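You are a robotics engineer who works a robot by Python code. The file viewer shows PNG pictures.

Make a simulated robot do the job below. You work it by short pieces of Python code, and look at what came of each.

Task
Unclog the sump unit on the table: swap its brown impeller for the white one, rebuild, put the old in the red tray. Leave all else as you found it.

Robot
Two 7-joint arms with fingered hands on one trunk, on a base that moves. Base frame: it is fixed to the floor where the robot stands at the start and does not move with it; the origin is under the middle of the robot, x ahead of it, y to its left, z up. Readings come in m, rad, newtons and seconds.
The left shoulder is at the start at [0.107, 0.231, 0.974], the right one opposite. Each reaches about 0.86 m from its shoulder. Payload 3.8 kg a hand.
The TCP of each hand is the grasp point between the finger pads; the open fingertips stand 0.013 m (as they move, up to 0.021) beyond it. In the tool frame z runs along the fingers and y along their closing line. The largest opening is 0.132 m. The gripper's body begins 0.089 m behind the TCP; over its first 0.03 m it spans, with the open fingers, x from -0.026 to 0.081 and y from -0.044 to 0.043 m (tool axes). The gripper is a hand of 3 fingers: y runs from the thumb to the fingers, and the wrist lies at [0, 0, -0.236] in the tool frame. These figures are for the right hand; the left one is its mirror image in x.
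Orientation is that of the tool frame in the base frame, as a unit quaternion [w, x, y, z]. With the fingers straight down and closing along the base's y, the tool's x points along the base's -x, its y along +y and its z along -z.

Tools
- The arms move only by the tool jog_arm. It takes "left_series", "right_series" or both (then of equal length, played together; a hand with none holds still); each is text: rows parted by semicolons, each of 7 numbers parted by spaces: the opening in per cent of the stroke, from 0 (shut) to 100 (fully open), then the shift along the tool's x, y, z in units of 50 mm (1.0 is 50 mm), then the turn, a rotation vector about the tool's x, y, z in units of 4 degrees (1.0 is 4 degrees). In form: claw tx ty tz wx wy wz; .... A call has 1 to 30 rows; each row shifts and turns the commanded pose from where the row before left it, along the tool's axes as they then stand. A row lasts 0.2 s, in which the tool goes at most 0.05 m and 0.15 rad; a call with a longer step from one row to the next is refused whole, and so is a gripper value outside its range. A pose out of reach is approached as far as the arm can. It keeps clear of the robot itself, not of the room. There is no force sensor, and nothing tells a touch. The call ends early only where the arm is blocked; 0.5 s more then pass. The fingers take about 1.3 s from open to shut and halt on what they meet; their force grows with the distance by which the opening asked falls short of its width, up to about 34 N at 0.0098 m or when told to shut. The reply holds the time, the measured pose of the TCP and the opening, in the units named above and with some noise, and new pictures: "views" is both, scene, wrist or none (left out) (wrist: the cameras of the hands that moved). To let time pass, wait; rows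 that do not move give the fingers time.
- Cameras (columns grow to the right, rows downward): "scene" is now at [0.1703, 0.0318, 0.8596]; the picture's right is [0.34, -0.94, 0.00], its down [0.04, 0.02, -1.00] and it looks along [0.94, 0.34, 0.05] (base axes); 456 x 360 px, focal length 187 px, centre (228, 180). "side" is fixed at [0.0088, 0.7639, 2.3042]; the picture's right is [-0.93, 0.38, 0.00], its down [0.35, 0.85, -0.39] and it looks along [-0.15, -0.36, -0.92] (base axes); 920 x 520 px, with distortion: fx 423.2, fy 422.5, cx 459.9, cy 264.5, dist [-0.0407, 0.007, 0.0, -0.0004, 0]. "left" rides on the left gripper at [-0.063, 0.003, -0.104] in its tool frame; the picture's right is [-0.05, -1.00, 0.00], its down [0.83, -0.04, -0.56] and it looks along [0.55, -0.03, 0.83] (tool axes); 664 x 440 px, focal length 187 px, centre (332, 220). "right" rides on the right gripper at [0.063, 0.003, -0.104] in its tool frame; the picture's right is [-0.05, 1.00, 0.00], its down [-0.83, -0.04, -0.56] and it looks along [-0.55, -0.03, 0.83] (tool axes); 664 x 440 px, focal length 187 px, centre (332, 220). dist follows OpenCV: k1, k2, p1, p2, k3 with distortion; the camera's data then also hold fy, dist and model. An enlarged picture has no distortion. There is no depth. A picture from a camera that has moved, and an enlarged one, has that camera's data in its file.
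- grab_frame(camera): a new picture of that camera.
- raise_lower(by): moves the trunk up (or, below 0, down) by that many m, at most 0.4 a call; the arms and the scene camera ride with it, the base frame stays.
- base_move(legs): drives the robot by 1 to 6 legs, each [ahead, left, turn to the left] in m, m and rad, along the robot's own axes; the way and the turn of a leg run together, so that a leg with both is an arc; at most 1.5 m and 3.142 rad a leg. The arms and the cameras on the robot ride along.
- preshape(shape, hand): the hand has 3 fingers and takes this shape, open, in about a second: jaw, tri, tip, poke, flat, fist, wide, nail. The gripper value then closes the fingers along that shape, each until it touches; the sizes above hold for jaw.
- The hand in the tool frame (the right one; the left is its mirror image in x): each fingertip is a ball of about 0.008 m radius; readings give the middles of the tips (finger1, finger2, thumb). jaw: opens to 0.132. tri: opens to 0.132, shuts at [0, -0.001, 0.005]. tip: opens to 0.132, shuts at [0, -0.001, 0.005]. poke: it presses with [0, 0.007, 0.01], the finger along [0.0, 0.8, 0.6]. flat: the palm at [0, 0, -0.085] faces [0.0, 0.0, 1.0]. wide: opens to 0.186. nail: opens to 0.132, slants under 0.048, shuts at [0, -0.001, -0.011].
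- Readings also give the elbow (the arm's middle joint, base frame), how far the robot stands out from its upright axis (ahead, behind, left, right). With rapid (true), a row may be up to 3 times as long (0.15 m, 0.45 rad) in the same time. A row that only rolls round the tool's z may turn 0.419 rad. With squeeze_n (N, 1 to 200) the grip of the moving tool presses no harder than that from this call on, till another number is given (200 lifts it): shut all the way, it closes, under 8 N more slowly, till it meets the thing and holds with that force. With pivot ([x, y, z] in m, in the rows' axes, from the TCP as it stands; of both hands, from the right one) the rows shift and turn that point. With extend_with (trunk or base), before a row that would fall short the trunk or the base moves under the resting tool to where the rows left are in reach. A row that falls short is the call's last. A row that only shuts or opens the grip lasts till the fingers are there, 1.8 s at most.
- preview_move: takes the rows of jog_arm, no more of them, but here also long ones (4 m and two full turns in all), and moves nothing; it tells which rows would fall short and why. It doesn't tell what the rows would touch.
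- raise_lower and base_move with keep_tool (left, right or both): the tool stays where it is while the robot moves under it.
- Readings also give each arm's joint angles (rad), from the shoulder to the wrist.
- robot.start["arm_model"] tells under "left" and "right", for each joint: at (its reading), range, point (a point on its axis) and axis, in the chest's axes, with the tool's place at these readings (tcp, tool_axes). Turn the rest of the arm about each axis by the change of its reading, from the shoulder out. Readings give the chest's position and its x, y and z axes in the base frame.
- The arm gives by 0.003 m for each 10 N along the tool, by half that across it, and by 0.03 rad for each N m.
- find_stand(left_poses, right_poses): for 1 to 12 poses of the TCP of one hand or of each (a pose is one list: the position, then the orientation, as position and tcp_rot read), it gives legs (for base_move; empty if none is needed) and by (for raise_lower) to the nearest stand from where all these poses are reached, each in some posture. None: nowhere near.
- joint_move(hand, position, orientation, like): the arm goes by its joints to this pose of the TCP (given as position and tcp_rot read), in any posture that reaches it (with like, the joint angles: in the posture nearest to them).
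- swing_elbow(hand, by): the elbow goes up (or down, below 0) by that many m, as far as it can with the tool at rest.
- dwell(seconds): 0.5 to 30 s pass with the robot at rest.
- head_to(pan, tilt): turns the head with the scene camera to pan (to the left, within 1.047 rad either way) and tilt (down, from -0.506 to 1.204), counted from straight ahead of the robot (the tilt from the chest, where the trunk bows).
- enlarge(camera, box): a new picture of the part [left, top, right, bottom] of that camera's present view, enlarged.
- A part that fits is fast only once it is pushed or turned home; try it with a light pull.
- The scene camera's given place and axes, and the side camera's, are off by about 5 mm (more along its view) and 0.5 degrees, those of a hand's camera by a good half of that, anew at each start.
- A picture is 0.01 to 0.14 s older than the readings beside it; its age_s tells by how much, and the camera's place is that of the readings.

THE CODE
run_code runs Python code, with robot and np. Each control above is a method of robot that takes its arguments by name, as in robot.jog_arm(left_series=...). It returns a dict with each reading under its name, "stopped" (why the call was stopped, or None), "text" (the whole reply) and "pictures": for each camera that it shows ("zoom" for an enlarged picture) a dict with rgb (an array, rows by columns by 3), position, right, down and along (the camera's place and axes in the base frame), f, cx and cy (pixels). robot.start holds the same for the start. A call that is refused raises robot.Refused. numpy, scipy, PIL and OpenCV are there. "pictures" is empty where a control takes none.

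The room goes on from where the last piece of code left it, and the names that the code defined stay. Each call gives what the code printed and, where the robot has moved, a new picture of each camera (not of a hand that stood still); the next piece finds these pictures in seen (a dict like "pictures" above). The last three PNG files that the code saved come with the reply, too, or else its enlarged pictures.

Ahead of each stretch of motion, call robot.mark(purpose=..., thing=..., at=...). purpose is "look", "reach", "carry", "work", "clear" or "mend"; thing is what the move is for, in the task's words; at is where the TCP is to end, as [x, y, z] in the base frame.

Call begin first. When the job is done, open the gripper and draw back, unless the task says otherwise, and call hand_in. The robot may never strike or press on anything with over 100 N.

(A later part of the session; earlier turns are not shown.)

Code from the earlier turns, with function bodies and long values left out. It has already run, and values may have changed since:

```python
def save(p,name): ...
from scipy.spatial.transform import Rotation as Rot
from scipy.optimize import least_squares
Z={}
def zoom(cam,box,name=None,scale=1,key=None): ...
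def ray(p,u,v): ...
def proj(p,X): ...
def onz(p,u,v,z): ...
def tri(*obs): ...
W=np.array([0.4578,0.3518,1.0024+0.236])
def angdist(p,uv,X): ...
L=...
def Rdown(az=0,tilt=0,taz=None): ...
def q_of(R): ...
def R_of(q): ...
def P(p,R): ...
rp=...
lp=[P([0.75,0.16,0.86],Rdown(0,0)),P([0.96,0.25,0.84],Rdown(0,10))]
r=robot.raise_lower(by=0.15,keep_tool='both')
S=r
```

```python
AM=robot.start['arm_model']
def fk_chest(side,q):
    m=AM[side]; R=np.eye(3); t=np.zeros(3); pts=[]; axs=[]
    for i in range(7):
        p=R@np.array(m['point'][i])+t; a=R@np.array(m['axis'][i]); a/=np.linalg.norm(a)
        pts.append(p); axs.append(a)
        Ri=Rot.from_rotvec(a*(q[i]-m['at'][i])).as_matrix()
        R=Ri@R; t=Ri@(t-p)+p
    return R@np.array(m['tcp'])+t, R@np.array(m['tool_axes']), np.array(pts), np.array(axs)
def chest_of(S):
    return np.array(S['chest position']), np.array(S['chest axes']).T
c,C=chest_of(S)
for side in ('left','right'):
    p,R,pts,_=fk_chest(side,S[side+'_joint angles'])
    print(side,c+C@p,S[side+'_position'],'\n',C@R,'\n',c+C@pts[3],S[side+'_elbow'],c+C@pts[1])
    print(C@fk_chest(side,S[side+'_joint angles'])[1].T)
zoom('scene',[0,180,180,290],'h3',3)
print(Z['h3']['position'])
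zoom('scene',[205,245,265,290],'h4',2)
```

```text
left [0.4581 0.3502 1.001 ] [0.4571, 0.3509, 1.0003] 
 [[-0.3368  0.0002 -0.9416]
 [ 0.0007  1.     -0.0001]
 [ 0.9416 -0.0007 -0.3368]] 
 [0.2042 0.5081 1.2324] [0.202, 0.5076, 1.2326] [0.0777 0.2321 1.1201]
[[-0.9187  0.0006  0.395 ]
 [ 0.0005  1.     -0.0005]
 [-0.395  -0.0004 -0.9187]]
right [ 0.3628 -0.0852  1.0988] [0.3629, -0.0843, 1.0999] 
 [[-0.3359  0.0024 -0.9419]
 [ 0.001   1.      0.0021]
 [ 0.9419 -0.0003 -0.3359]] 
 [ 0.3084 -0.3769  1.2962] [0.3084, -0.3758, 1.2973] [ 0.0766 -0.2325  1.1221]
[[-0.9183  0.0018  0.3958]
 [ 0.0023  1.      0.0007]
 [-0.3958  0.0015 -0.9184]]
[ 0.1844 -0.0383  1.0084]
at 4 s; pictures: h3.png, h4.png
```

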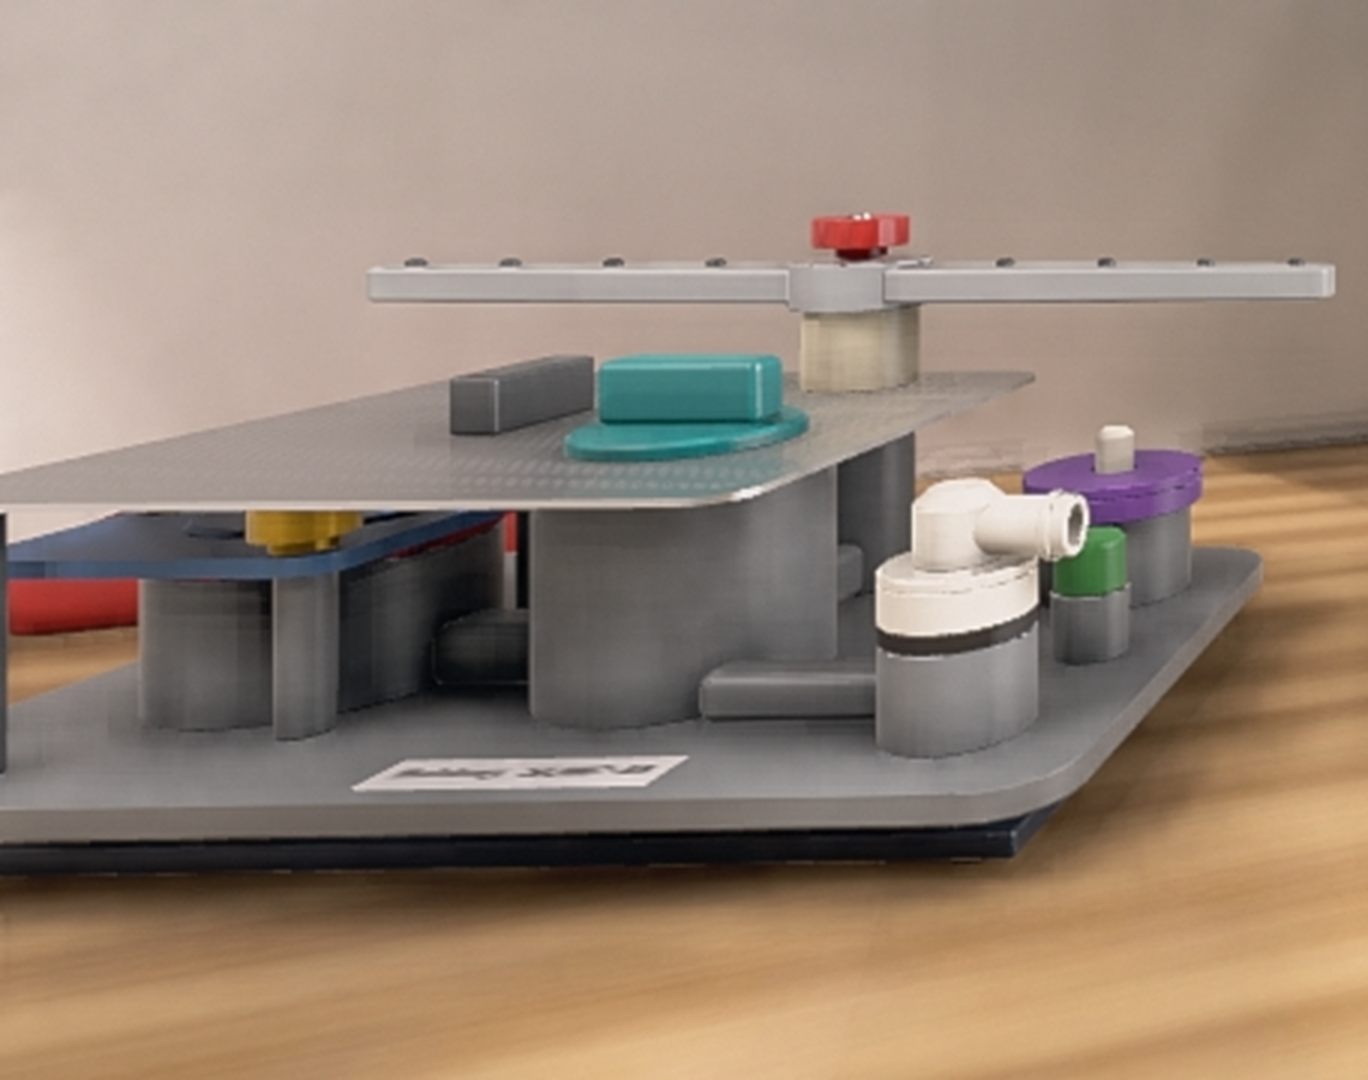

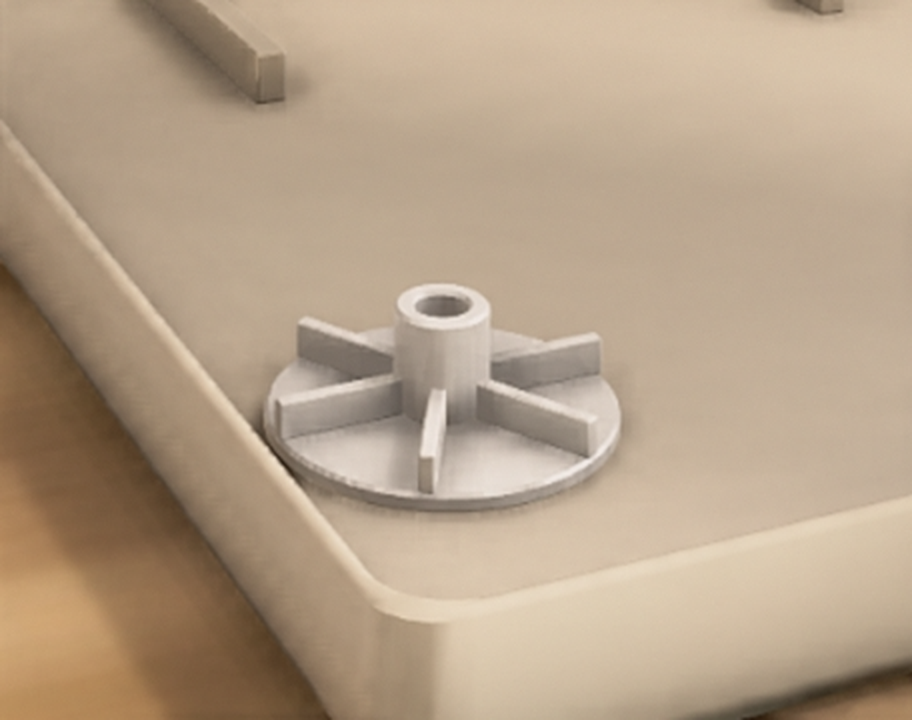

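```python
def fk_chest(side,q):
    m=AM[side]; R=np.eye(3); t=np.zeros(3); pts=[]; axs=[]
    for i in range(7):
        p=R@np.array(m['point'][i])+t; a=R@np.array(m['axis'][i]); a=a/np.linalg.norm(a)
        pts.append(p); axs.append(a)
        Ri=Rot.from_rotvec(a*(q[i]-m['at'][i])).as_matrix()
        R=Ri@R; t=Ri@(t-p)+p
    U,_,Vt=np.linalg.svd(np.array(m['tool_axes']).T)
    return R@np.array(m['tcp'])+t, R@(U@Vt), np.array(pts), np.array(axs)
def ik(side,p,R,c,C,q0,w=0.02):
    rg=np.array(AM[side]['range']); pl=C.T@(np.array(p)-c); Rl=C.T@R
    q=np.array(q0,float)
    for it in range(80):
        pp,RR,pts,axs=fk_chest(side,q)
        e=np.r_[pl-pp,0.3*Rot.from_matrix(Rl@RR.T).as_rotvec()]
        if np.linalg.norm(e)<2e-4: break
        J=np.r_[np.cross(axs,pp-pts).T,0.3*axs.T]
        dq=J.T@np.linalg.solve(J@J.T+1e-4*np.eye(6),e)
        dq*=min(1,0.25/np.abs(dq).max())
        q=np.clip(q+dq,rg[:,0],rg[:,1])
    return q,np.linalg.norm(e),c+C@pts[3],c+C@pts[1]
c0,C0=chest_of(S)
T={'rednut':([0.776,0.035,0.97],Rdown(0,20)),'rednutup':([0.776,0.035,1.0],Rdown(0,20)),'cup':([0.695,0.066,0.93],Rdown(68,0)),'plate':([0.741,0.119,0.99],Rdown(-22,20)),
'nutL':([0.755,0.209,0.905],Rdown(0,0)),'nutB':([0.785,0.11,0.905],Rdown(0,0)),'pump':([0.74,0.155,0.87],Rdown(0,0)),'white':([0.54,-0.218,0.83],Rdown(0,0)),'ribs':([0.74,-0.295,0.845],Rdown(0,20)),'ring':([0.665,-0.59,0.83],Rdown(0,0)),'red':([0.96,0.25,0.84],Rdown(30,40))}
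for (xb,yb,h) in [(0.25,0.05,0.0),(0.25,0.1,0.2),(0.25,0.05,0.3),(0.22,0.1,0.35),(0.28,0.12,0.2)]:
    Rb=Rot.from_euler('z',h).as_matrix(); c=Rb@c0+[xb,yb,0]; C=Rb@C0
    print('stand',xb,yb,h)
    for k,(p,R) in T.items():
        q,e,el,sh=ik('right',p,R,c,C,S['right_joint angles'])
        w=np.array(p)-0.236*R[:,2]
        print('  %-9s'%k,np.round(q,2),'%.4f'%e,np.round(el,2),'%.3f'%np.linalg.norm(w-sh))
    for k,(p,R) in {'Lpump':([0.74,0.155,0.87],Rdown(0,0)),'Lred':([0.96,0.25,0.84],Rdown(0,30))}.items():
        q,e,el,sh=ik('left',p,R,c,C,S['left_joint angles']); w=np.array(p)-0.236*R[:,2]
        print('  %-9s'%k,np.round(q,2),'%.4f'%e,np.round(el,2),'%.3f'%np.linalg.norm(w-sh))
```

```text
stand 0.25 0.05 0.0
  rednut    [ 2.3   0.81 -1.58  1.8   1.58 -1.34 -0.08] 0.0000 [ 0.62 -0.25  1.24] 0.433
  rednutup  [ 2.34  0.82 -1.55  1.77  1.63 -1.38 -0.12] 0.0000 [ 0.62 -0.25  1.25] 0.439
  cup       [ 2.13  0.7  -1.42  1.74  1.79 -1.48 -1.27] 0.0000 [ 0.64 -0.23  1.19] 0.446
  plate     [ 2.46  0.49 -1.64  1.56  1.75 -1.44  0.35] 0.0000 [ 0.61 -0.14  1.27] 0.483
  nutL      [ 2.23  0.17 -1.57  0.94  1.9  -1.44 -0.37] 0.0001 [ 0.62 -0.06  1.17] 0.580
  nutB      [ 2.18  0.46 -1.57  1.21  1.86 -1.42 -0.39] 0.0000 [ 0.65 -0.15  1.18] 0.543
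  pump      [ 2.17  0.36 -1.6   1.28  1.84 -1.34 -0.24] 0.0000 [ 0.64 -0.12  1.17] 0.533
  white     [ 1.9   1.71 -1.76  2.51  1.41 -1.19 -0.24] 0.0551 [ 0.44 -0.48  1.18] 0.218
  ribs      [ 1.84  1.69 -1.68  2.14  1.31 -0.96 -0.59] 0.0000 [ 0.45 -0.48  1.18] 0.350
  ring      [ 1.8   1.83 -1.9   1.31  2.   -1.14 -1.83] 0.0000 [ 0.41 -0.49  1.18] 0.527
  red       [ 1.97 -0.06 -1.5   0.32  1.44 -0.74 -1.17] 0.0001 [ 0.6  -0.01  1.07] 0.622
  Lpump     [ 2.22  0.96 -1.83  1.81 -1.3   1.17 -0.37] 0.0000 [0.61 0.4  1.21] 0.431
  Lred      [ 2.04  0.95 -1.88  1.37 -1.74  0.79 -0.54] 0.0000 [0.62 0.41 1.16] 0.518
stand 0.25 0.1 0.2
  rednut    [ 2.24  1.24 -1.59  2.09  1.54 -1.38 -0.03] 0.0000 [ 0.64 -0.26  1.23] 0.362
  rednutup  [ 2.29  1.25 -1.55  2.06  1.61 -1.43 -0.07] 0.0000 [ 0.63 -0.26  1.24] 0.369
  cup       [ 2.06  1.12 -1.42  2.06  1.79 -1.47 -1.19] 0.0000 [ 0.67 -0.23  1.19] 0.371
  plate     [ 2.42  0.89 -1.67  1.92  1.7  -1.48  0.5 ] 0.0000 [ 0.66 -0.14  1.27] 0.404
  nutL      [ 2.18  0.65 -1.6   1.47  1.85 -1.37 -0.14] 0.0000 [ 0.69 -0.08  1.19] 0.500
  nutB      [ 2.12  0.92 -1.59  1.63  1.82 -1.38 -0.25] 0.0000 [ 0.68 -0.17  1.19] 0.469
  pump      [ 2.11  0.8  -1.63  1.7   1.77 -1.3  -0.07] 0.0000 [ 0.69 -0.13  1.18] 0.454
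  white     [ 1.95  2.32 -2.    2.51  1.38 -1.18 -0.61] 0.0876 [ 0.36 -0.43  1.19] 0.200
  ribs      [ 1.87  2.12 -1.86  2.18  1.37 -0.85 -0.82] 0.0001 [ 0.42 -0.42  1.2 ] 0.340
  ring      [ 2.15  2.05 -2.43  1.09  2.13 -1.14 -2.12] 0.0000 [ 0.44 -0.42  1.18] 0.560
  red       [ 1.93  0.59 -1.63  1.2   1.11 -0.78 -0.57] 0.0000 [ 0.7  -0.08  1.11] 0.546
  Lpump     [ 2.24  0.54 -1.74  1.49 -1.23  1.22 -0.46] 0.0001 [0.59 0.4  1.2 ] 0.497
  Lred      [ 2.05  0.5  -1.8   1.   -1.62  0.85 -0.7 ] 0.0000 [0.6  0.4  1.13] 0.573
stand 0.25 0.05 0.3
  rednut    [ 2.26  1.22 -1.61  2.1   1.55 -1.41  0.09] 0.0000 [ 0.67 -0.26  1.24] 0.361
  rednutup  [ 2.31  1.23 -1.58  2.07  1.61 -1.45  0.05] 0.0000 [ 0.67 -0.26  1.25] 0.368
  cup       [ 2.07  1.11 -1.43  2.05  1.79 -1.46 -1.08] 0.0000 [ 0.7  -0.23  1.19] 0.374
  plate     [ 2.43  0.87 -1.68  1.87  1.73 -1.5   0.56] 0.0001 [ 0.68 -0.14  1.27] 0.415
  nutL      [ 2.18  0.64 -1.61  1.42  1.86 -1.38 -0.08] 0.0001 [ 0.7  -0.08  1.19] 0.509
  nutB      [ 2.12  0.93 -1.61  1.62  1.82 -1.37 -0.17] 0.0000 [ 0.71 -0.17  1.19] 0.470
  pump      [ 2.12  0.8  -1.64  1.67  1.79 -1.29  0.  ] 0.0000 [ 0.71 -0.13  1.18] 0.461
  white     [ 2.02  2.42 -2.09  2.51  1.3  -1.25 -0.45] 0.1523 [ 0.38 -0.47  1.17] 0.167
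  ribs      [ 1.88  2.21 -1.89  2.32  1.26 -0.89 -0.64] 0.0001 [ 0.45 -0.46  1.2 ] 0.304
  ring      [ 2.22  2.36 -2.25  1.36  1.79 -1.26 -1.9 ] 0.0001 [ 0.4  -0.47  1.15] 0.519
  red       [ 1.94  0.6  -1.64  1.17  1.1  -0.81 -0.49] 0.0000 [ 0.71 -0.09  1.11] 0.549
  Lpump     [ 2.23  0.53 -1.74  1.45 -1.23  1.23 -0.58] 0.0000 [0.56 0.38 1.2 ] 0.504
  Lred      [ 2.02  0.42 -1.75  0.83 -1.54  0.84 -0.92] 0.0000 [0.57 0.36 1.12] 0.591
stand 0.22 0.1 0.35
  rednut    [ 2.2   1.45 -1.6   2.13  1.53 -1.4  -0.06] 0.0001 [ 0.63 -0.26  1.22] 0.354
  rednutup  [ 2.25  1.46 -1.57  2.1   1.59 -1.46 -0.1 ] 0.0000 [ 0.63 -0.26  1.23] 0.361
  cup       [ 2.02  1.33 -1.43  2.1   1.79 -1.46 -1.22] 0.0000 [ 0.66 -0.23  1.19] 0.361
  plate     [ 2.38  1.09 -1.68  1.98  1.67 -1.52  0.49] 0.0000 [ 0.66 -0.15  1.26] 0.391
  nutL      [ 2.13  0.86 -1.61  1.54  1.84 -1.38 -0.13] 0.0000 [ 0.69 -0.08  1.19] 0.486
  nutB      [ 2.08  1.13 -1.6   1.68  1.81 -1.38 -0.26] 0.0000 [ 0.68 -0.17  1.19] 0.458
  pump      [ 2.07  1.01 -1.64  1.76  1.76 -1.3  -0.07] 0.0000 [ 0.69 -0.13  1.18] 0.442
  white     [ 1.98  2.55 -2.06  2.51  1.39 -1.22 -0.73] 0.0655 [ 0.33 -0.41  1.17] 0.212
  ribs      [ 1.95  2.31 -1.98  2.14  1.4  -0.85 -0.92] 0.0001 [ 0.41 -0.41  1.19] 0.351
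  ring      [ 2.45  2.26 -2.51  0.94  1.91 -1.29 -2.15] 0.0001 [ 0.44 -0.41  1.14] 0.580
  red       [ 1.88  0.8  -1.62  1.27  1.09 -0.77 -0.55] 0.0000 [ 0.7  -0.08  1.11] 0.534
  Lpump     [ 2.23  0.27 -1.7   1.1  -1.18  1.31 -0.7 ] 0.0000 [0.53 0.36 1.17] 0.559
  Lred      [ 2.    0.09 -1.66  0.38 -1.46  0.9  -1.14] 0.0187 [0.53 0.29 1.07] 0.639
stand 0.28 0.12 0.2
  rednut    [ 2.25  1.32 -1.58  2.23  1.54 -1.39  0.03] 0.0000 [ 0.66 -0.26  1.23] 0.327
  rednutup  [ 2.3   1.33 -1.54  2.2   1.62 -1.44 -0.02] 0.0000 [ 0.65 -0.26  1.25] 0.335
  cup       [ 2.06  1.2  -1.41  2.19  1.79 -1.45 -1.12] 0.0000 [ 0.69 -0.23  1.19] 0.336
  plate     [ 2.44  0.95 -1.66  2.06  1.72 -1.48  0.58] 0.0000 [ 0.68 -0.14  1.28] 0.370
  nutL      [ 2.19  0.73 -1.61  1.65  1.84 -1.34 -0.04] 0.0000 [ 0.72 -0.08  1.2 ] 0.464
  nutB      [ 2.12  1.01 -1.6   1.8   1.81 -1.36 -0.17] 0.0000 [ 0.71 -0.17  1.2 ] 0.433
  pump      [ 2.12  0.87 -1.64  1.86  1.75 -1.27  0.02] 0.0000 [ 0.72 -0.13  1.19] 0.418
  white     [ 2.04  2.56 -2.1   2.51  1.34 -1.27 -0.79] 0.1053 [ 0.31 -0.4   1.16] 0.190
  ribs      [ 1.89  2.24 -1.91  2.23  1.37 -0.84 -0.9 ] 0.0000 [ 0.41 -0.41  1.19] 0.327
  ring      [ 2.29  2.15 -2.48  1.07  2.03 -1.2  -2.16] 0.0000 [ 0.45 -0.41  1.16] 0.564
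  red       [ 1.94  0.69 -1.65  1.41  1.01 -0.82 -0.41] 0.0000 [ 0.73 -0.09  1.12] 0.510
  Lpump     [ 2.26  0.53 -1.74  1.59 -1.24  1.2  -0.34] 0.0001 [0.62 0.41 1.21] 0.477
  Lred      [ 2.09  0.54 -1.82  1.19 -1.71  0.86 -0.51] 0.0001 [0.63 0.43 1.15] 0.547
at 4 s; pictures: none, as the robot has not moved
```

```python
r=robot.base_move(legs=[[0.22,0.14,0.0]]); print(r['text']); S=r
```

```text
t: 6.6
left_position: [0.675, 0.4933, 1.001]
left_tcp_rot: [0.0, -0.001, 1.0, 0.001]
left_width: 0.132
left_shape: jaw
left_fingertips: [[-0.0118, 0.0736, 0.0044], [0.0121, 0.0736, 0.0048], [0.0002, -0.0751, 0.0038]]
left_joint angles: [2.379, 1.658, -1.794, 1.873, -1.211, 1.553, -0.923]
left_elbow: [0.4196, 0.6498, 1.235]
right_position: [0.5812, 0.0544, 1.0994]
right_tcp_rot: [0.0, -0.001, 1.0, 0.0]
right_width: 0.1318
right_shape: jaw
right_fingertips: [[0.0121, 0.0734, 0.0051], [-0.0127, 0.0743, 0.0051], [0.0002, -0.0749, 0.0042]]
right_joint angles: [2.492, 1.105, -1.363, 1.997, 2.21, -1.644, -0.103]
right_elbow: [0.5258, -0.2377, 1.2993]
trunk travel left (down, up): [-0.402, 0.079]
robot x, y, heading: [0.2171, 0.1406, 0.0]
stands out: [0.546, 0.28, 0.585, 0.435]
chest position: [0.2514, 0.1405, 1.1029]
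chest axes: [[0.9166, 0.0027, -0.3997], [-0.003, 1.0, -0.0002], [0.3997, 0.0014, 0.9166]]
head pan, tilt: [-0.422, 0.002]
at 7 s; pictures: scene, right, left, side
```

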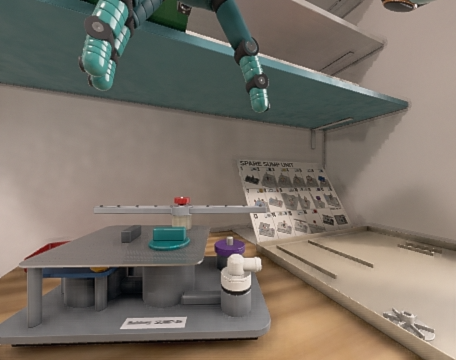

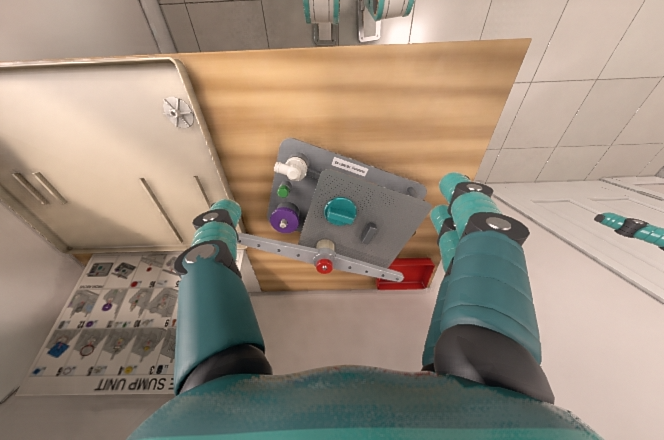

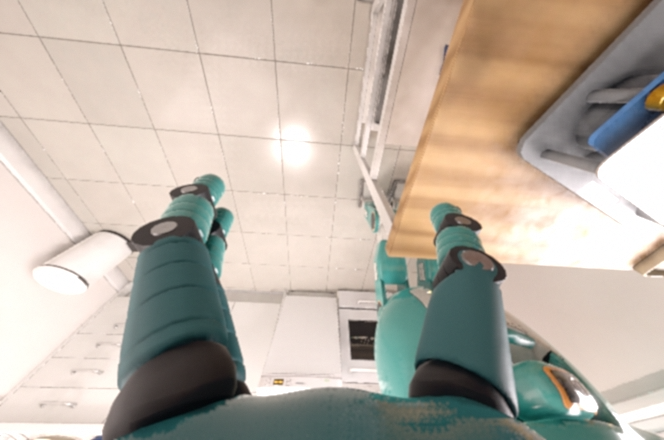

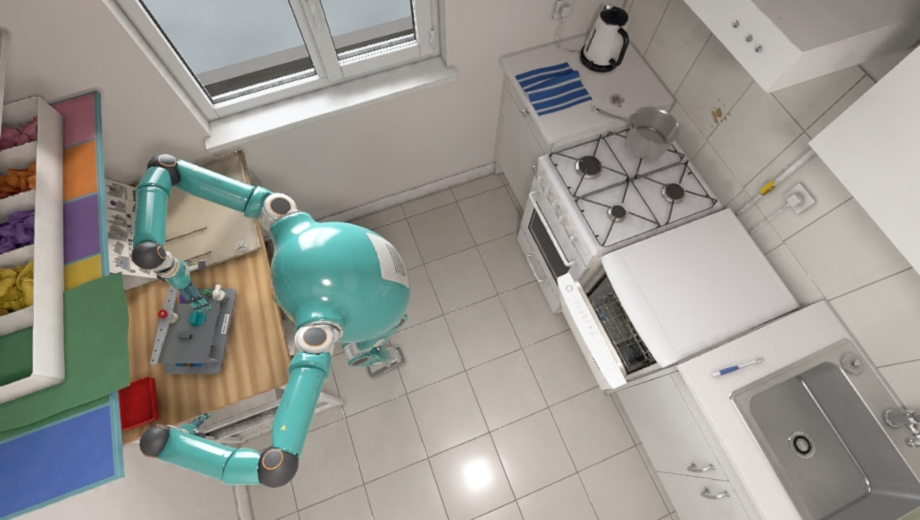

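```python
zoom('right',[235,130,415,290],'r2',2.2)
zoom('scene',[85,185,275,335],'h5',3)
zoom('right',[0,270,200,400],'r3',2)
```

```text
at 7 s; pictures: r2.png, h5.png, r3.png
```

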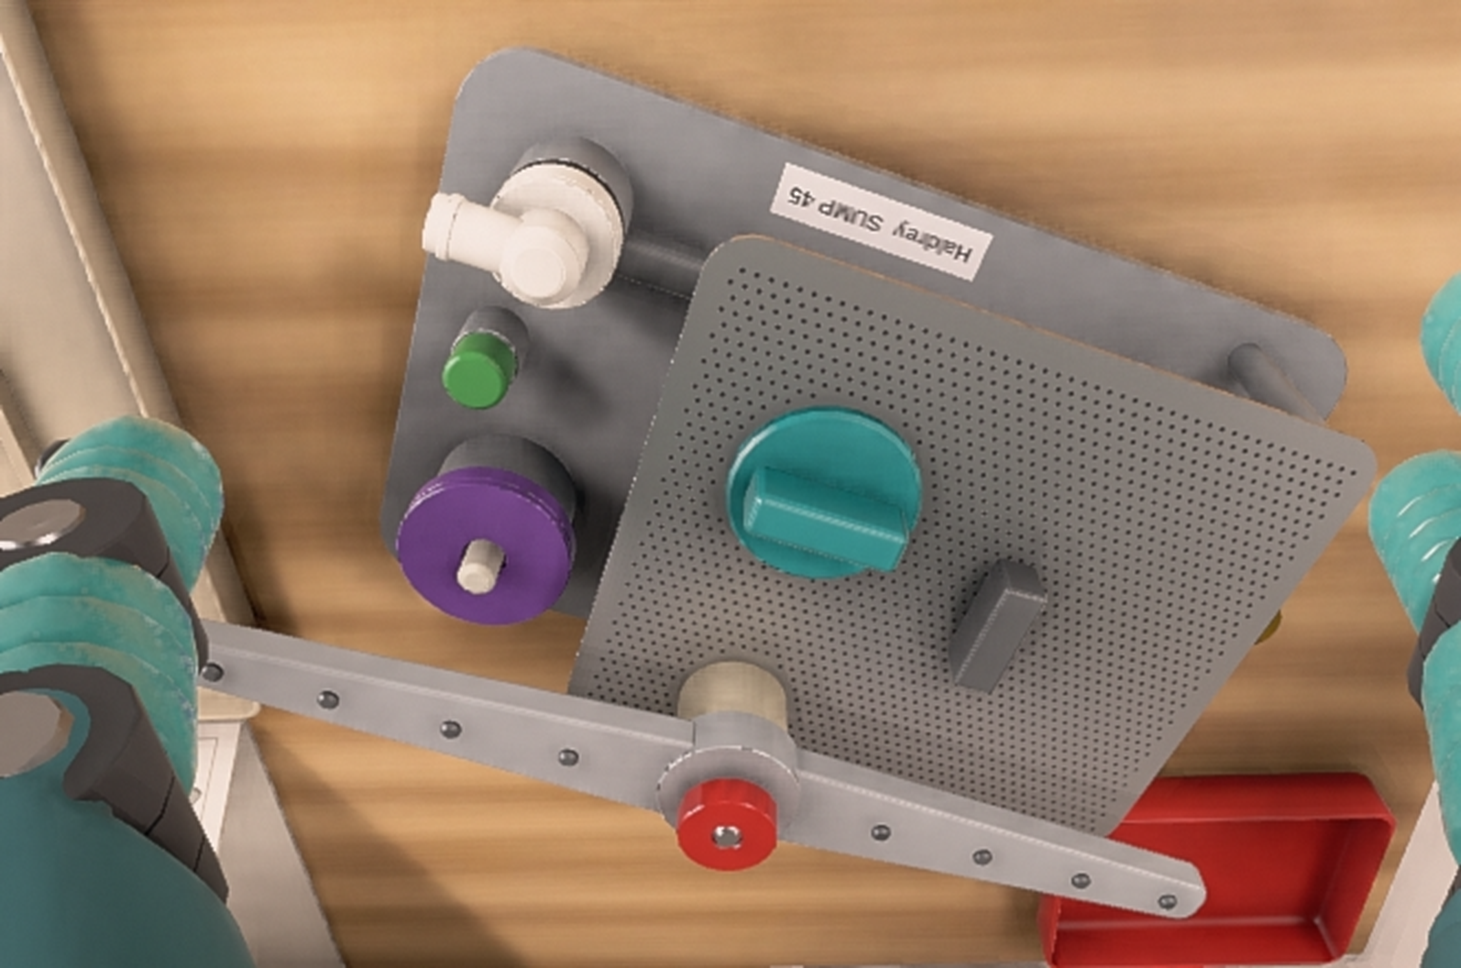

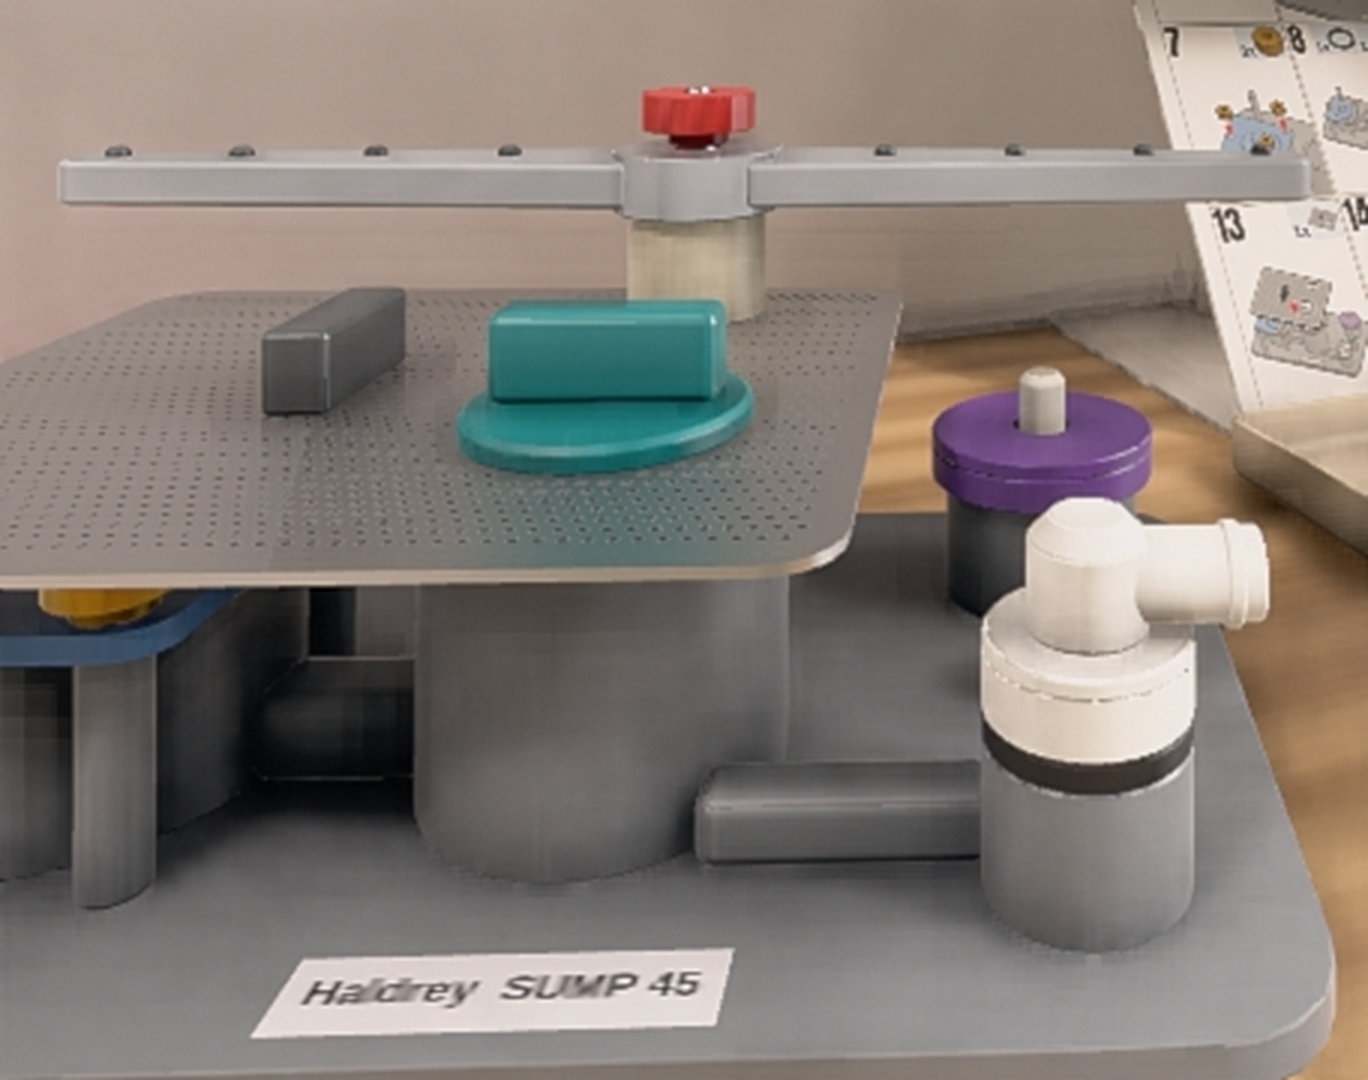

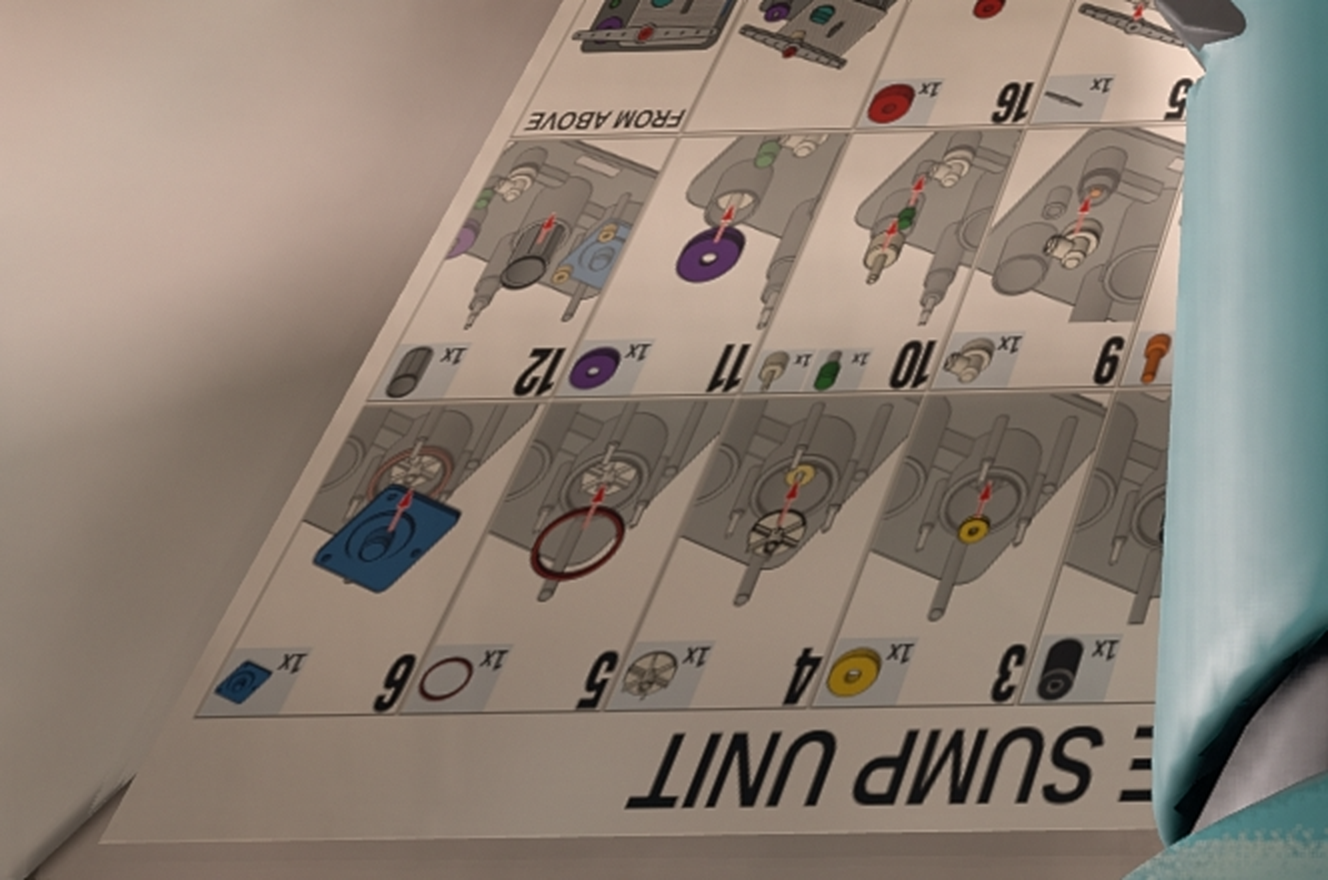

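```python
OBS={
's0':dict(stud=(526,347),h1=(615,105),h2=(601,156),h3=(585,213),h4=(569,271),h5=(521,442),h6=(503,505),h7=(485,568),h8=(469,627),fl=(668,235),gr=(792,219),el=(851,226),l1=(913,350),l2=(935,350),l3=(911,462),l4=(885,462)),
'r0':dict(stud=(701,791),h1=(263,662),h2=(357,680),h3=(457,699),h4=(554,717),h5=(817,767),h6=(905,783),fl=(431,519),gr=(448,360),el=(566,327),l1=(712,199),l2=(734,166),l3=(911,213),l4=(887,245)),
'h0':dict(h1=(1287,409),h8=(434,399),h7=(525,400),fl=(1117,562),gr=(1092,608),el=(962,490)),
'h3':dict(stud=(861,215),h8=(415,262),h7=(510,262),h6=(614,262),h5=(716,262),h4=(1005,262),h3=(1106,262),h2=(1205,262),h1=(1297,262),fl=(1116,428),l1=(689,756),l2=(647,785),l3=(352,791),l4=(402,759),gr=(1092,532),el=(960,483)),
'h5':dict(stud=(699,89),h8=(118,151),h7=(241,151),h6=(375,151),h5=(510,150),h4=(884,150),h3=(1015,150),h2=(1145,150),h1=(1262,149),fl=(1043,371),el=(1092,508),l1=(734,948),l2=(717,1024),l3=(251,1038),l4=(304,960)),
'r2':dict(stud=(726,836),h1=(212,672),h2=(328,699),h3=(450,729),h4=(568,757),h5=(881,832),h6=(982,857),h7=(1081,881),h8=(1167,902),fl=(476,574),gr=(476,377),el=(533,271),l1=(771,211),l2=(787,163),l3=(993,235),l4=(973,281)),
}
CAL={c:np.zeros(6) for c in ('side','scene','right','left')}
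def corr(p,e):
    B=np.array([p['right'],p['down'],p['along']]).T
    U,_,Vt=np.linalg.svd(B); B=U@Vt
    B2=B@Rot.from_rotvec(e[3:]).as_matrix()
    q=dict(p); q['position']=np.array(p['position'])+B@e[:3]; q['right'],q['down'],q['along']=B2.T
    return q
def cam(k):
    p=Z[k] if isinstance(k,str) else k
    return corr(p,CAL[p['cam']])
KNOWN={}
def BA(verbose=True):
    views=list(OBS); names=sorted({n for v in OBS.values() for n in v}); cams=list(CAL)
    X0=[]
    for n in names:
        ob=[(v,*OBS[v][n]) for v in views if n in OBS[v]]
        X0.append(KNOWN[n][0] if n in KNOWN else tri(*ob)[0])
    def unpack(x):
        return {c:x[6*i:6*i+6] for i,c in enumerate(cams)},{v:x[24+6*i:30+6*i] for i,v in enumerate(views)},dict(zip(names,x[24+6*len(views):].reshape(-1,3)))
    def res(x):
        ce,ve,X=unpack(x); r=[]
        for v in views:
            p=corr(Z[v],ce[Z[v]['cam']]+ve[v]); ks=list(OBS[v])
            r+=list((np.atleast_2d(proj(p,[X[k] for k in ks]))-np.array([OBS[v][k] for k in ks])).ravel()/1.5)
            r+=list(ve[v]/np.array([.0003]*3+[.001]*3))
        for c in cams:
            s=0.6 if c in('left','right') else 1
            r+=list(ce[c]/(s*np.array([.003,.003,.005,.005,.005,.005])))
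        for n in KNOWN:
            if n in X: r+=list((X[n]-KNOWN[n][0])/KNOWN[n][1])
        return np.array(r)
    x0=np.r_[np.zeros(24+6*len(views)),np.ravel(X0)]
    s=least_squares(res,x0,loss='soft_l1',x_scale=1e-3)
    ce,ve,X=unpack(s.x); CAL.update(ce)
    sd=np.sqrt(np.diag(np.linalg.inv(s.jac.T@s.jac)))
    if verbose:
        print('rms',np.sqrt(np.mean(res(s.x)**2)))
        for i,c in enumerate(cams): print(c,ce[c],sd[6*i:6*i+6])
        for v in views: print(v,ve[v])
        for i,n in enumerate(names): print(n,X[n],sd[24+6*len(views)+3*i:][:3])
    return X
X=BA()
```

```text
rms 0.6602911360103022
side [-0.0004 -0.0002  0.0024  0.0014  0.0006  0.    ] [0.0028 0.0028 0.0043 0.0022 0.0024 0.0024]
scene [-0.0005 -0.002   0.004  -0.0027  0.0014  0.    ] [0.0018 0.0024 0.0023 0.0032 0.002  0.0023]
right [ 0.0002 -0.0007  0.     -0.0028  0.0014  0.0003] [0.0016 0.0018 0.0024 0.0028 0.0025 0.0019]
left [ 0. -0.  0.  0. -0.  0.] [0.0018 0.0018 0.003  0.003  0.003  0.003 ]
s0 [-0.     -0.      0.      0.0001  0.      0.    ]
r0 [ 0.      0.0001 -0.     -0.0005  0.0003  0.0008]
h0 [ 0.      0.      0.     -0.0003 -0.     -0.0003]
h3 [ 0.      0.     -0.0001 -0.0002  0.0001  0.0001]
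h5 [-0.0001 -0.      0.0001  0.0004 -0.      0.0002]
r2 [-0.     -0.0001  0.      0.0002 -0.0002 -0.0007]
el [ 0.6225 -0.0076  0.9118] [0.0023 0.0018 0.0024]
fl [ 0.7286 -0.0472  0.9015] [0.0024 0.0019 0.0025]
gr [ 0.6672 -0.0397  0.882 ] [0.0024 0.0018 0.0025]
h1 [ 0.7171 -0.1067  0.9588] [0.0024 0.0019 0.0025]
h2 [ 0.729  -0.077   0.9586] [0.0024 0.0019 0.0025]
h3 [ 0.7423 -0.0446  0.9587] [0.0024 0.0018 0.0025]
h4 [ 0.7552 -0.0119  0.9588] [0.0024 0.0018 0.0025]
h5 [0.7921 0.0807 0.9593] [0.0025 0.0018 0.0025]
h6 [0.8055 0.1133 0.9592] [0.0025 0.0018 0.0025]
h7 [0.8182 0.1458 0.9596] [0.0025 0.0018 0.0025]
h8 [0.8299 0.1752 0.9597] [0.0025 0.0019 0.0025]
l1 [0.6305 0.0546 0.8465] [0.0023 0.0018 0.0024]
l2 [0.6161 0.0602 0.8462] [0.0023 0.0018 0.0024]
l3 [0.6421 0.1254 0.8463] [0.0024 0.0019 0.0024]
l4 [0.6561 0.1196 0.847 ] [0.0024 0.0019 0.0025]
stud [0.7732 0.0343 0.9755] [0.0024 0.0018 0.0024]
at 7 s; pictures: none, as the robot has not moved
```

```python
def cray(k,u,v): return ray(cam(k),u,v)
def conz(k,u,v,z): return onz(cam(k),u,v,z)
def cproj(k,X): return proj(cam(k),X)
def ctri(*obs): return tri(*[(cam(k),u,v) for k,u,v in obs])
def tang(k,u,v,ax):
    "signed distance of a ray from a vertical axis, and height at the closest point"
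    o,d=cray(k,u,v); a=np.array(ax[:2])-o[:2]; h=d[:2]; t=a@h/(h@h); q=o+t*d
    return float((h[0]*a[1]-h[1]*a[0])/np.linalg.norm(h)),float(q[2])
def front(k,u,v,ax,rad):
    "height where the ray meets a vertical cylinder"
    o,d=cray(k,u,v); a=o[:2]-np.array(ax[:2]); h=d[:2]
    A=h@h;B=2*a@h;Cc=a@a-rad**2; t=(-B-np.sqrt(max(B*B-4*A*Cc,0)))/(2*A); return float((o+t*d)[2])
SP=X['stud'][:2].copy()
zoom('scene',[150,188,215,240],'h6',3)
```

```text
at 7 s; pictures: h6.png
```

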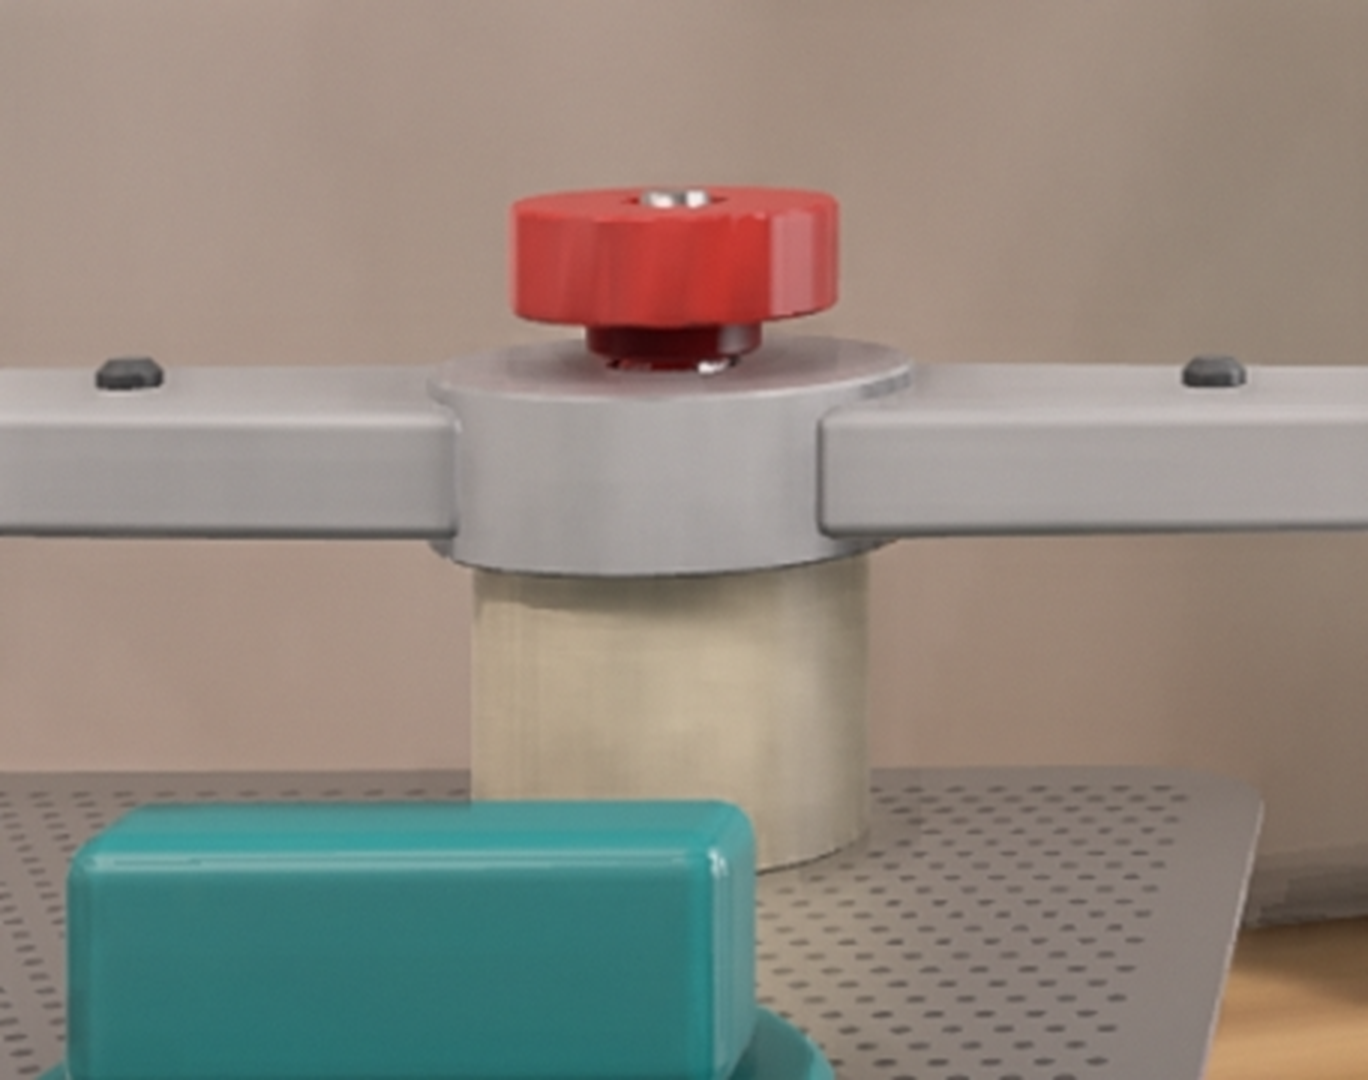

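```python
for n,(u,v) in dict(nutL_top=(511,205),nutL_bot=(511,307),nutR_top=(839,203),nutR_bot=(839,305),colL=(586,345),colR=(762,343),hubL=(426,378),hubR=(917,370),slL=(472,700),slR=(869,833),studL=(640,196),studR=(711,196)).items(): print(n,tang('h6',u,v,SP))
print('hub front top,bot',front('h6',640,400,SP,0.021),front('h6',640,576,SP,0.021),'nut',front('h6',660,222,SP,0.014),front('h6',660,328,SP,0.014),'collar',front('h6',660,364,SP,0.0075))
# geometry of obstacles
def shelf_dist(p):
    xe=0.738+0.018*(p[1]-0.035)
    d1=np.hypot(max(xe-p[0],0),max(1.25-p[2],0,p[2]-1.27))
    d2=np.sqrt(max(0.693-p[0],0)**2+max(0.02-p[1],0,p[1]-0.36)**2+max(1.263-p[2],0,p[2]-1.29)**2)
    d3=np.hypot(max(xe+0.03-p[0],0),max(1.27-p[2],0))
    return min(d1,d2,d3)
def arm_clear(tcp,R,el):
    w=np.array(tcp)-0.236*R[:,2]; el=np.array(el)
    return min(shelf_dist(w+(el-w)*t)-(0.037+0.008*t) for t in np.linspace(0,1,11))
from scipy.spatial.transform import Slerp
CMD={}; GR={'left':100.,'right':100.}
def meas(h,s=None):
    s=s or S
    return np.array(s[h+'_position']),R_of(s[h+'_tcp_rot'])
for h in ('left','right'): CMD[h]=meas(h)
def path(h,wps,start=None,vmax=0.044,wmax=0.135,blend=0.0):
    """wps: (p,R,grip[,step]); returns a list of (p,R,grip), one a row"""
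    p0,R0=start or CMD[h]; g0=GR[h]; out=[]
    for w in wps:
        p1=np.array(w[0],float); R1=R0 if w[1] is None else w[1]; g1=g0 if w[2] is None else w[2]
        st=w[3] if len(w)>3 else vmax
        rv=Rot.from_matrix(R0.T@R1).as_rotvec()
        n=int(max(1,np.ceil(np.linalg.norm(p1-p0)/st-1e-6),np.ceil(np.linalg.norm(rv)/(wmax*min(1,st/0.012))-1e-6)))
        if len(w)>4: n=max(n,w[4])
        for i in range(1,n+1):
            t=i/n; out.append((p0+(p1-p0)*t,R0@Rot.from_rotvec(rv*t).as_matrix(),g0+(g1-g0)*t))
        p0,R0,g0=p1,R1,g1
    return out
def rows_of(h,pts,start=None):
    p0,R0=start or CMD[h]; rows=[]
    for p,R,g in pts:
        d=R0.T@(p-p0)/0.05; w=np.degrees(Rot.from_matrix(R0.T@R).as_rotvec())/4
        rows.append('%.2f '%g+' '.join('%.5f'%a for a in (*d,*w))); p0,R0=p,R
    return rows
def check(h,pts):
    c,C=chest_of(S); q=np.array(S[h+'_joint angles']); worst=(9,None); emax=0
    for i,(p,R,g) in enumerate(pts):
        q,e,el,sh=ik(h,p,R,c,C,q); d=arm_clear(p,R,el); emax=max(emax,e)
        if d<worst[0]: worst=(d,i)
    print('rows',len(pts),'shelf clearance %.3f at row %d'%worst,'ik err %.4f'%emax,'q',np.round(q,2),'elbow',np.round(el,3))
    return worst[0]
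def report(h):
    p,R=meas(h); pc,Rc=CMD[h]
    print(h,'t',S['t'],'pos',p,'meas-cmd mm',np.round((p-pc)*1000,1),'rot deg',np.round(np.degrees(Rot.from_matrix(R@Rc.T).as_rotvec()),2),'w',S[h+'_width'],'stopped',S['stopped'])
    print('   tips',S[h+'_fingertips'],'elbow',S[h+'_elbow'],'clear %.3f'%arm_clear(p,R,S[h+'_elbow']),'q',S[h+'_joint angles'])
def run(h,pts,**kw):
    global S
    for i in range(0,len(pts),30):
        ch=pts[i:i+30]
        S=robot.jog_arm(**{h+'_series':'; '.join(rows_of(h,ch))},**kw)
        CMD[h]=(ch[-1][0].copy(),ch[-1][1].copy()); GR[h]=ch[-1][2]
        if S['stopped']:
            print('STOPPED',S['text']); report(h); CMD[h]=meas(h); return False
    report(h); return True
def preview(h,pts): print(robot.preview_move(**{h+'_series':'; '.join(rows_of(h,pts[:30]))})['text'])
def tips(h,s=None):
    s=s or S; p,R=meas(h,s); return p+np.array(s[h+'_fingertips'])@R.T
Rn=Rdown(0,20)
g=np.array([*SP,0.9705])-Rn[:,2]*0.011
print(g)
pts=path('right',[([0.66,0.045,1.035],Rdown(0,18),60),(g+[-0.012,0,0.03],Rn,42,0.025)])
check('right',pts); preview('right',pts)
check('right',path('right',[(g+[0,0,0.022],Rn,40)],start=(g,Rn)))
```

```text
nutL_top (-0.014553414756425407, 0.9746465869347106)
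nutL_bot (-0.014560426248035796, 0.9652709179835385)
nutR_top (0.01502395352458588, 0.9741475867551563)
nutR_bot (0.015019999667699246, 0.9645877477968479)
colL (-0.007904495340230131, 0.961512105261942)
colR (0.007974570545975779, 0.9611922834852161)
hubL (-0.022024042065772305, 0.9590987763389865)
hubR (0.0222032192048403, 0.958354308783975)
slL (-0.01802276611854016, 0.9293791794868376)
slR (0.01775904445105029, 0.9149595470682246)
studL (-0.0030599026305293607, 0.9751604973161778)
studR (0.003347069155927022, 0.9750149124655744)
hub front top,bot 0.9592553334998809 0.9438335916379271 nut 0.9741122983264059 0.9646360510055486 collar 0.960522849902521
[0.7694 0.0343 0.9808]
rows 8 shelf clearance -0.003 at row 7 ik err 0.0000 q [ 2.29  1.08 -1.53  1.87  1.63 -1.39 -0.28] elbow [ 0.557 -0.239  1.245]
every row is in reach
right fingertips at the last pose, as now bent (base frame): [[0.748, 0.11, 1.002], [0.77, 0.11, 1.011], [0.759, -0.039, 1.007]]
rows 1 shelf clearance 0.002 at row 0 ik err 0.0000 q [ 2.26  1.06 -1.52  1.83  1.61 -1.38 -0.3 ] elbow [ 0.562 -0.236  1.237]
at 7 s; pictures: scene, side
```

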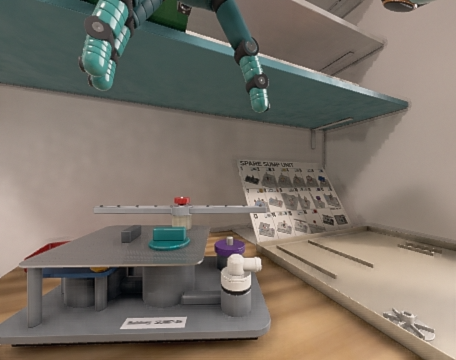

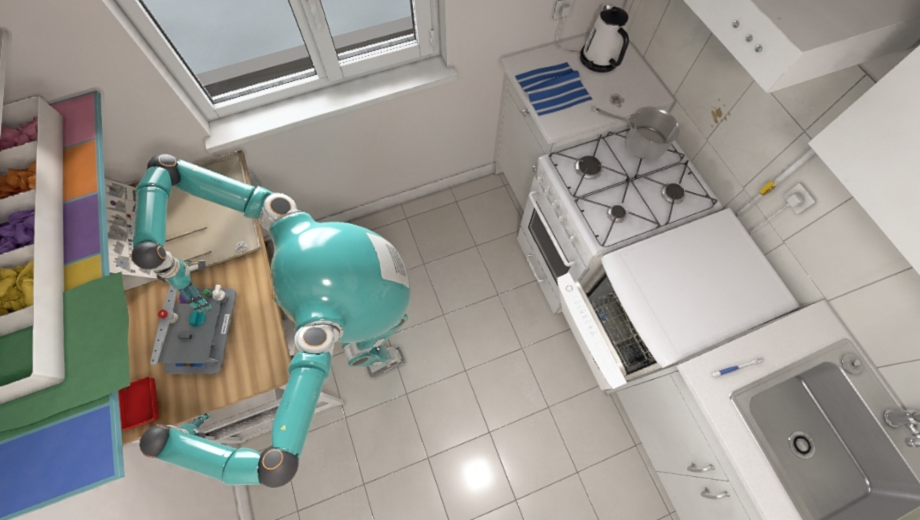

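```python
zoom('scene',[60,0,230,80],'h7',2.6)
zoom('side',[90,262,150,310],'s4',1.3)
```

```text
at 7 s; pictures: h7.png, s4.png
```

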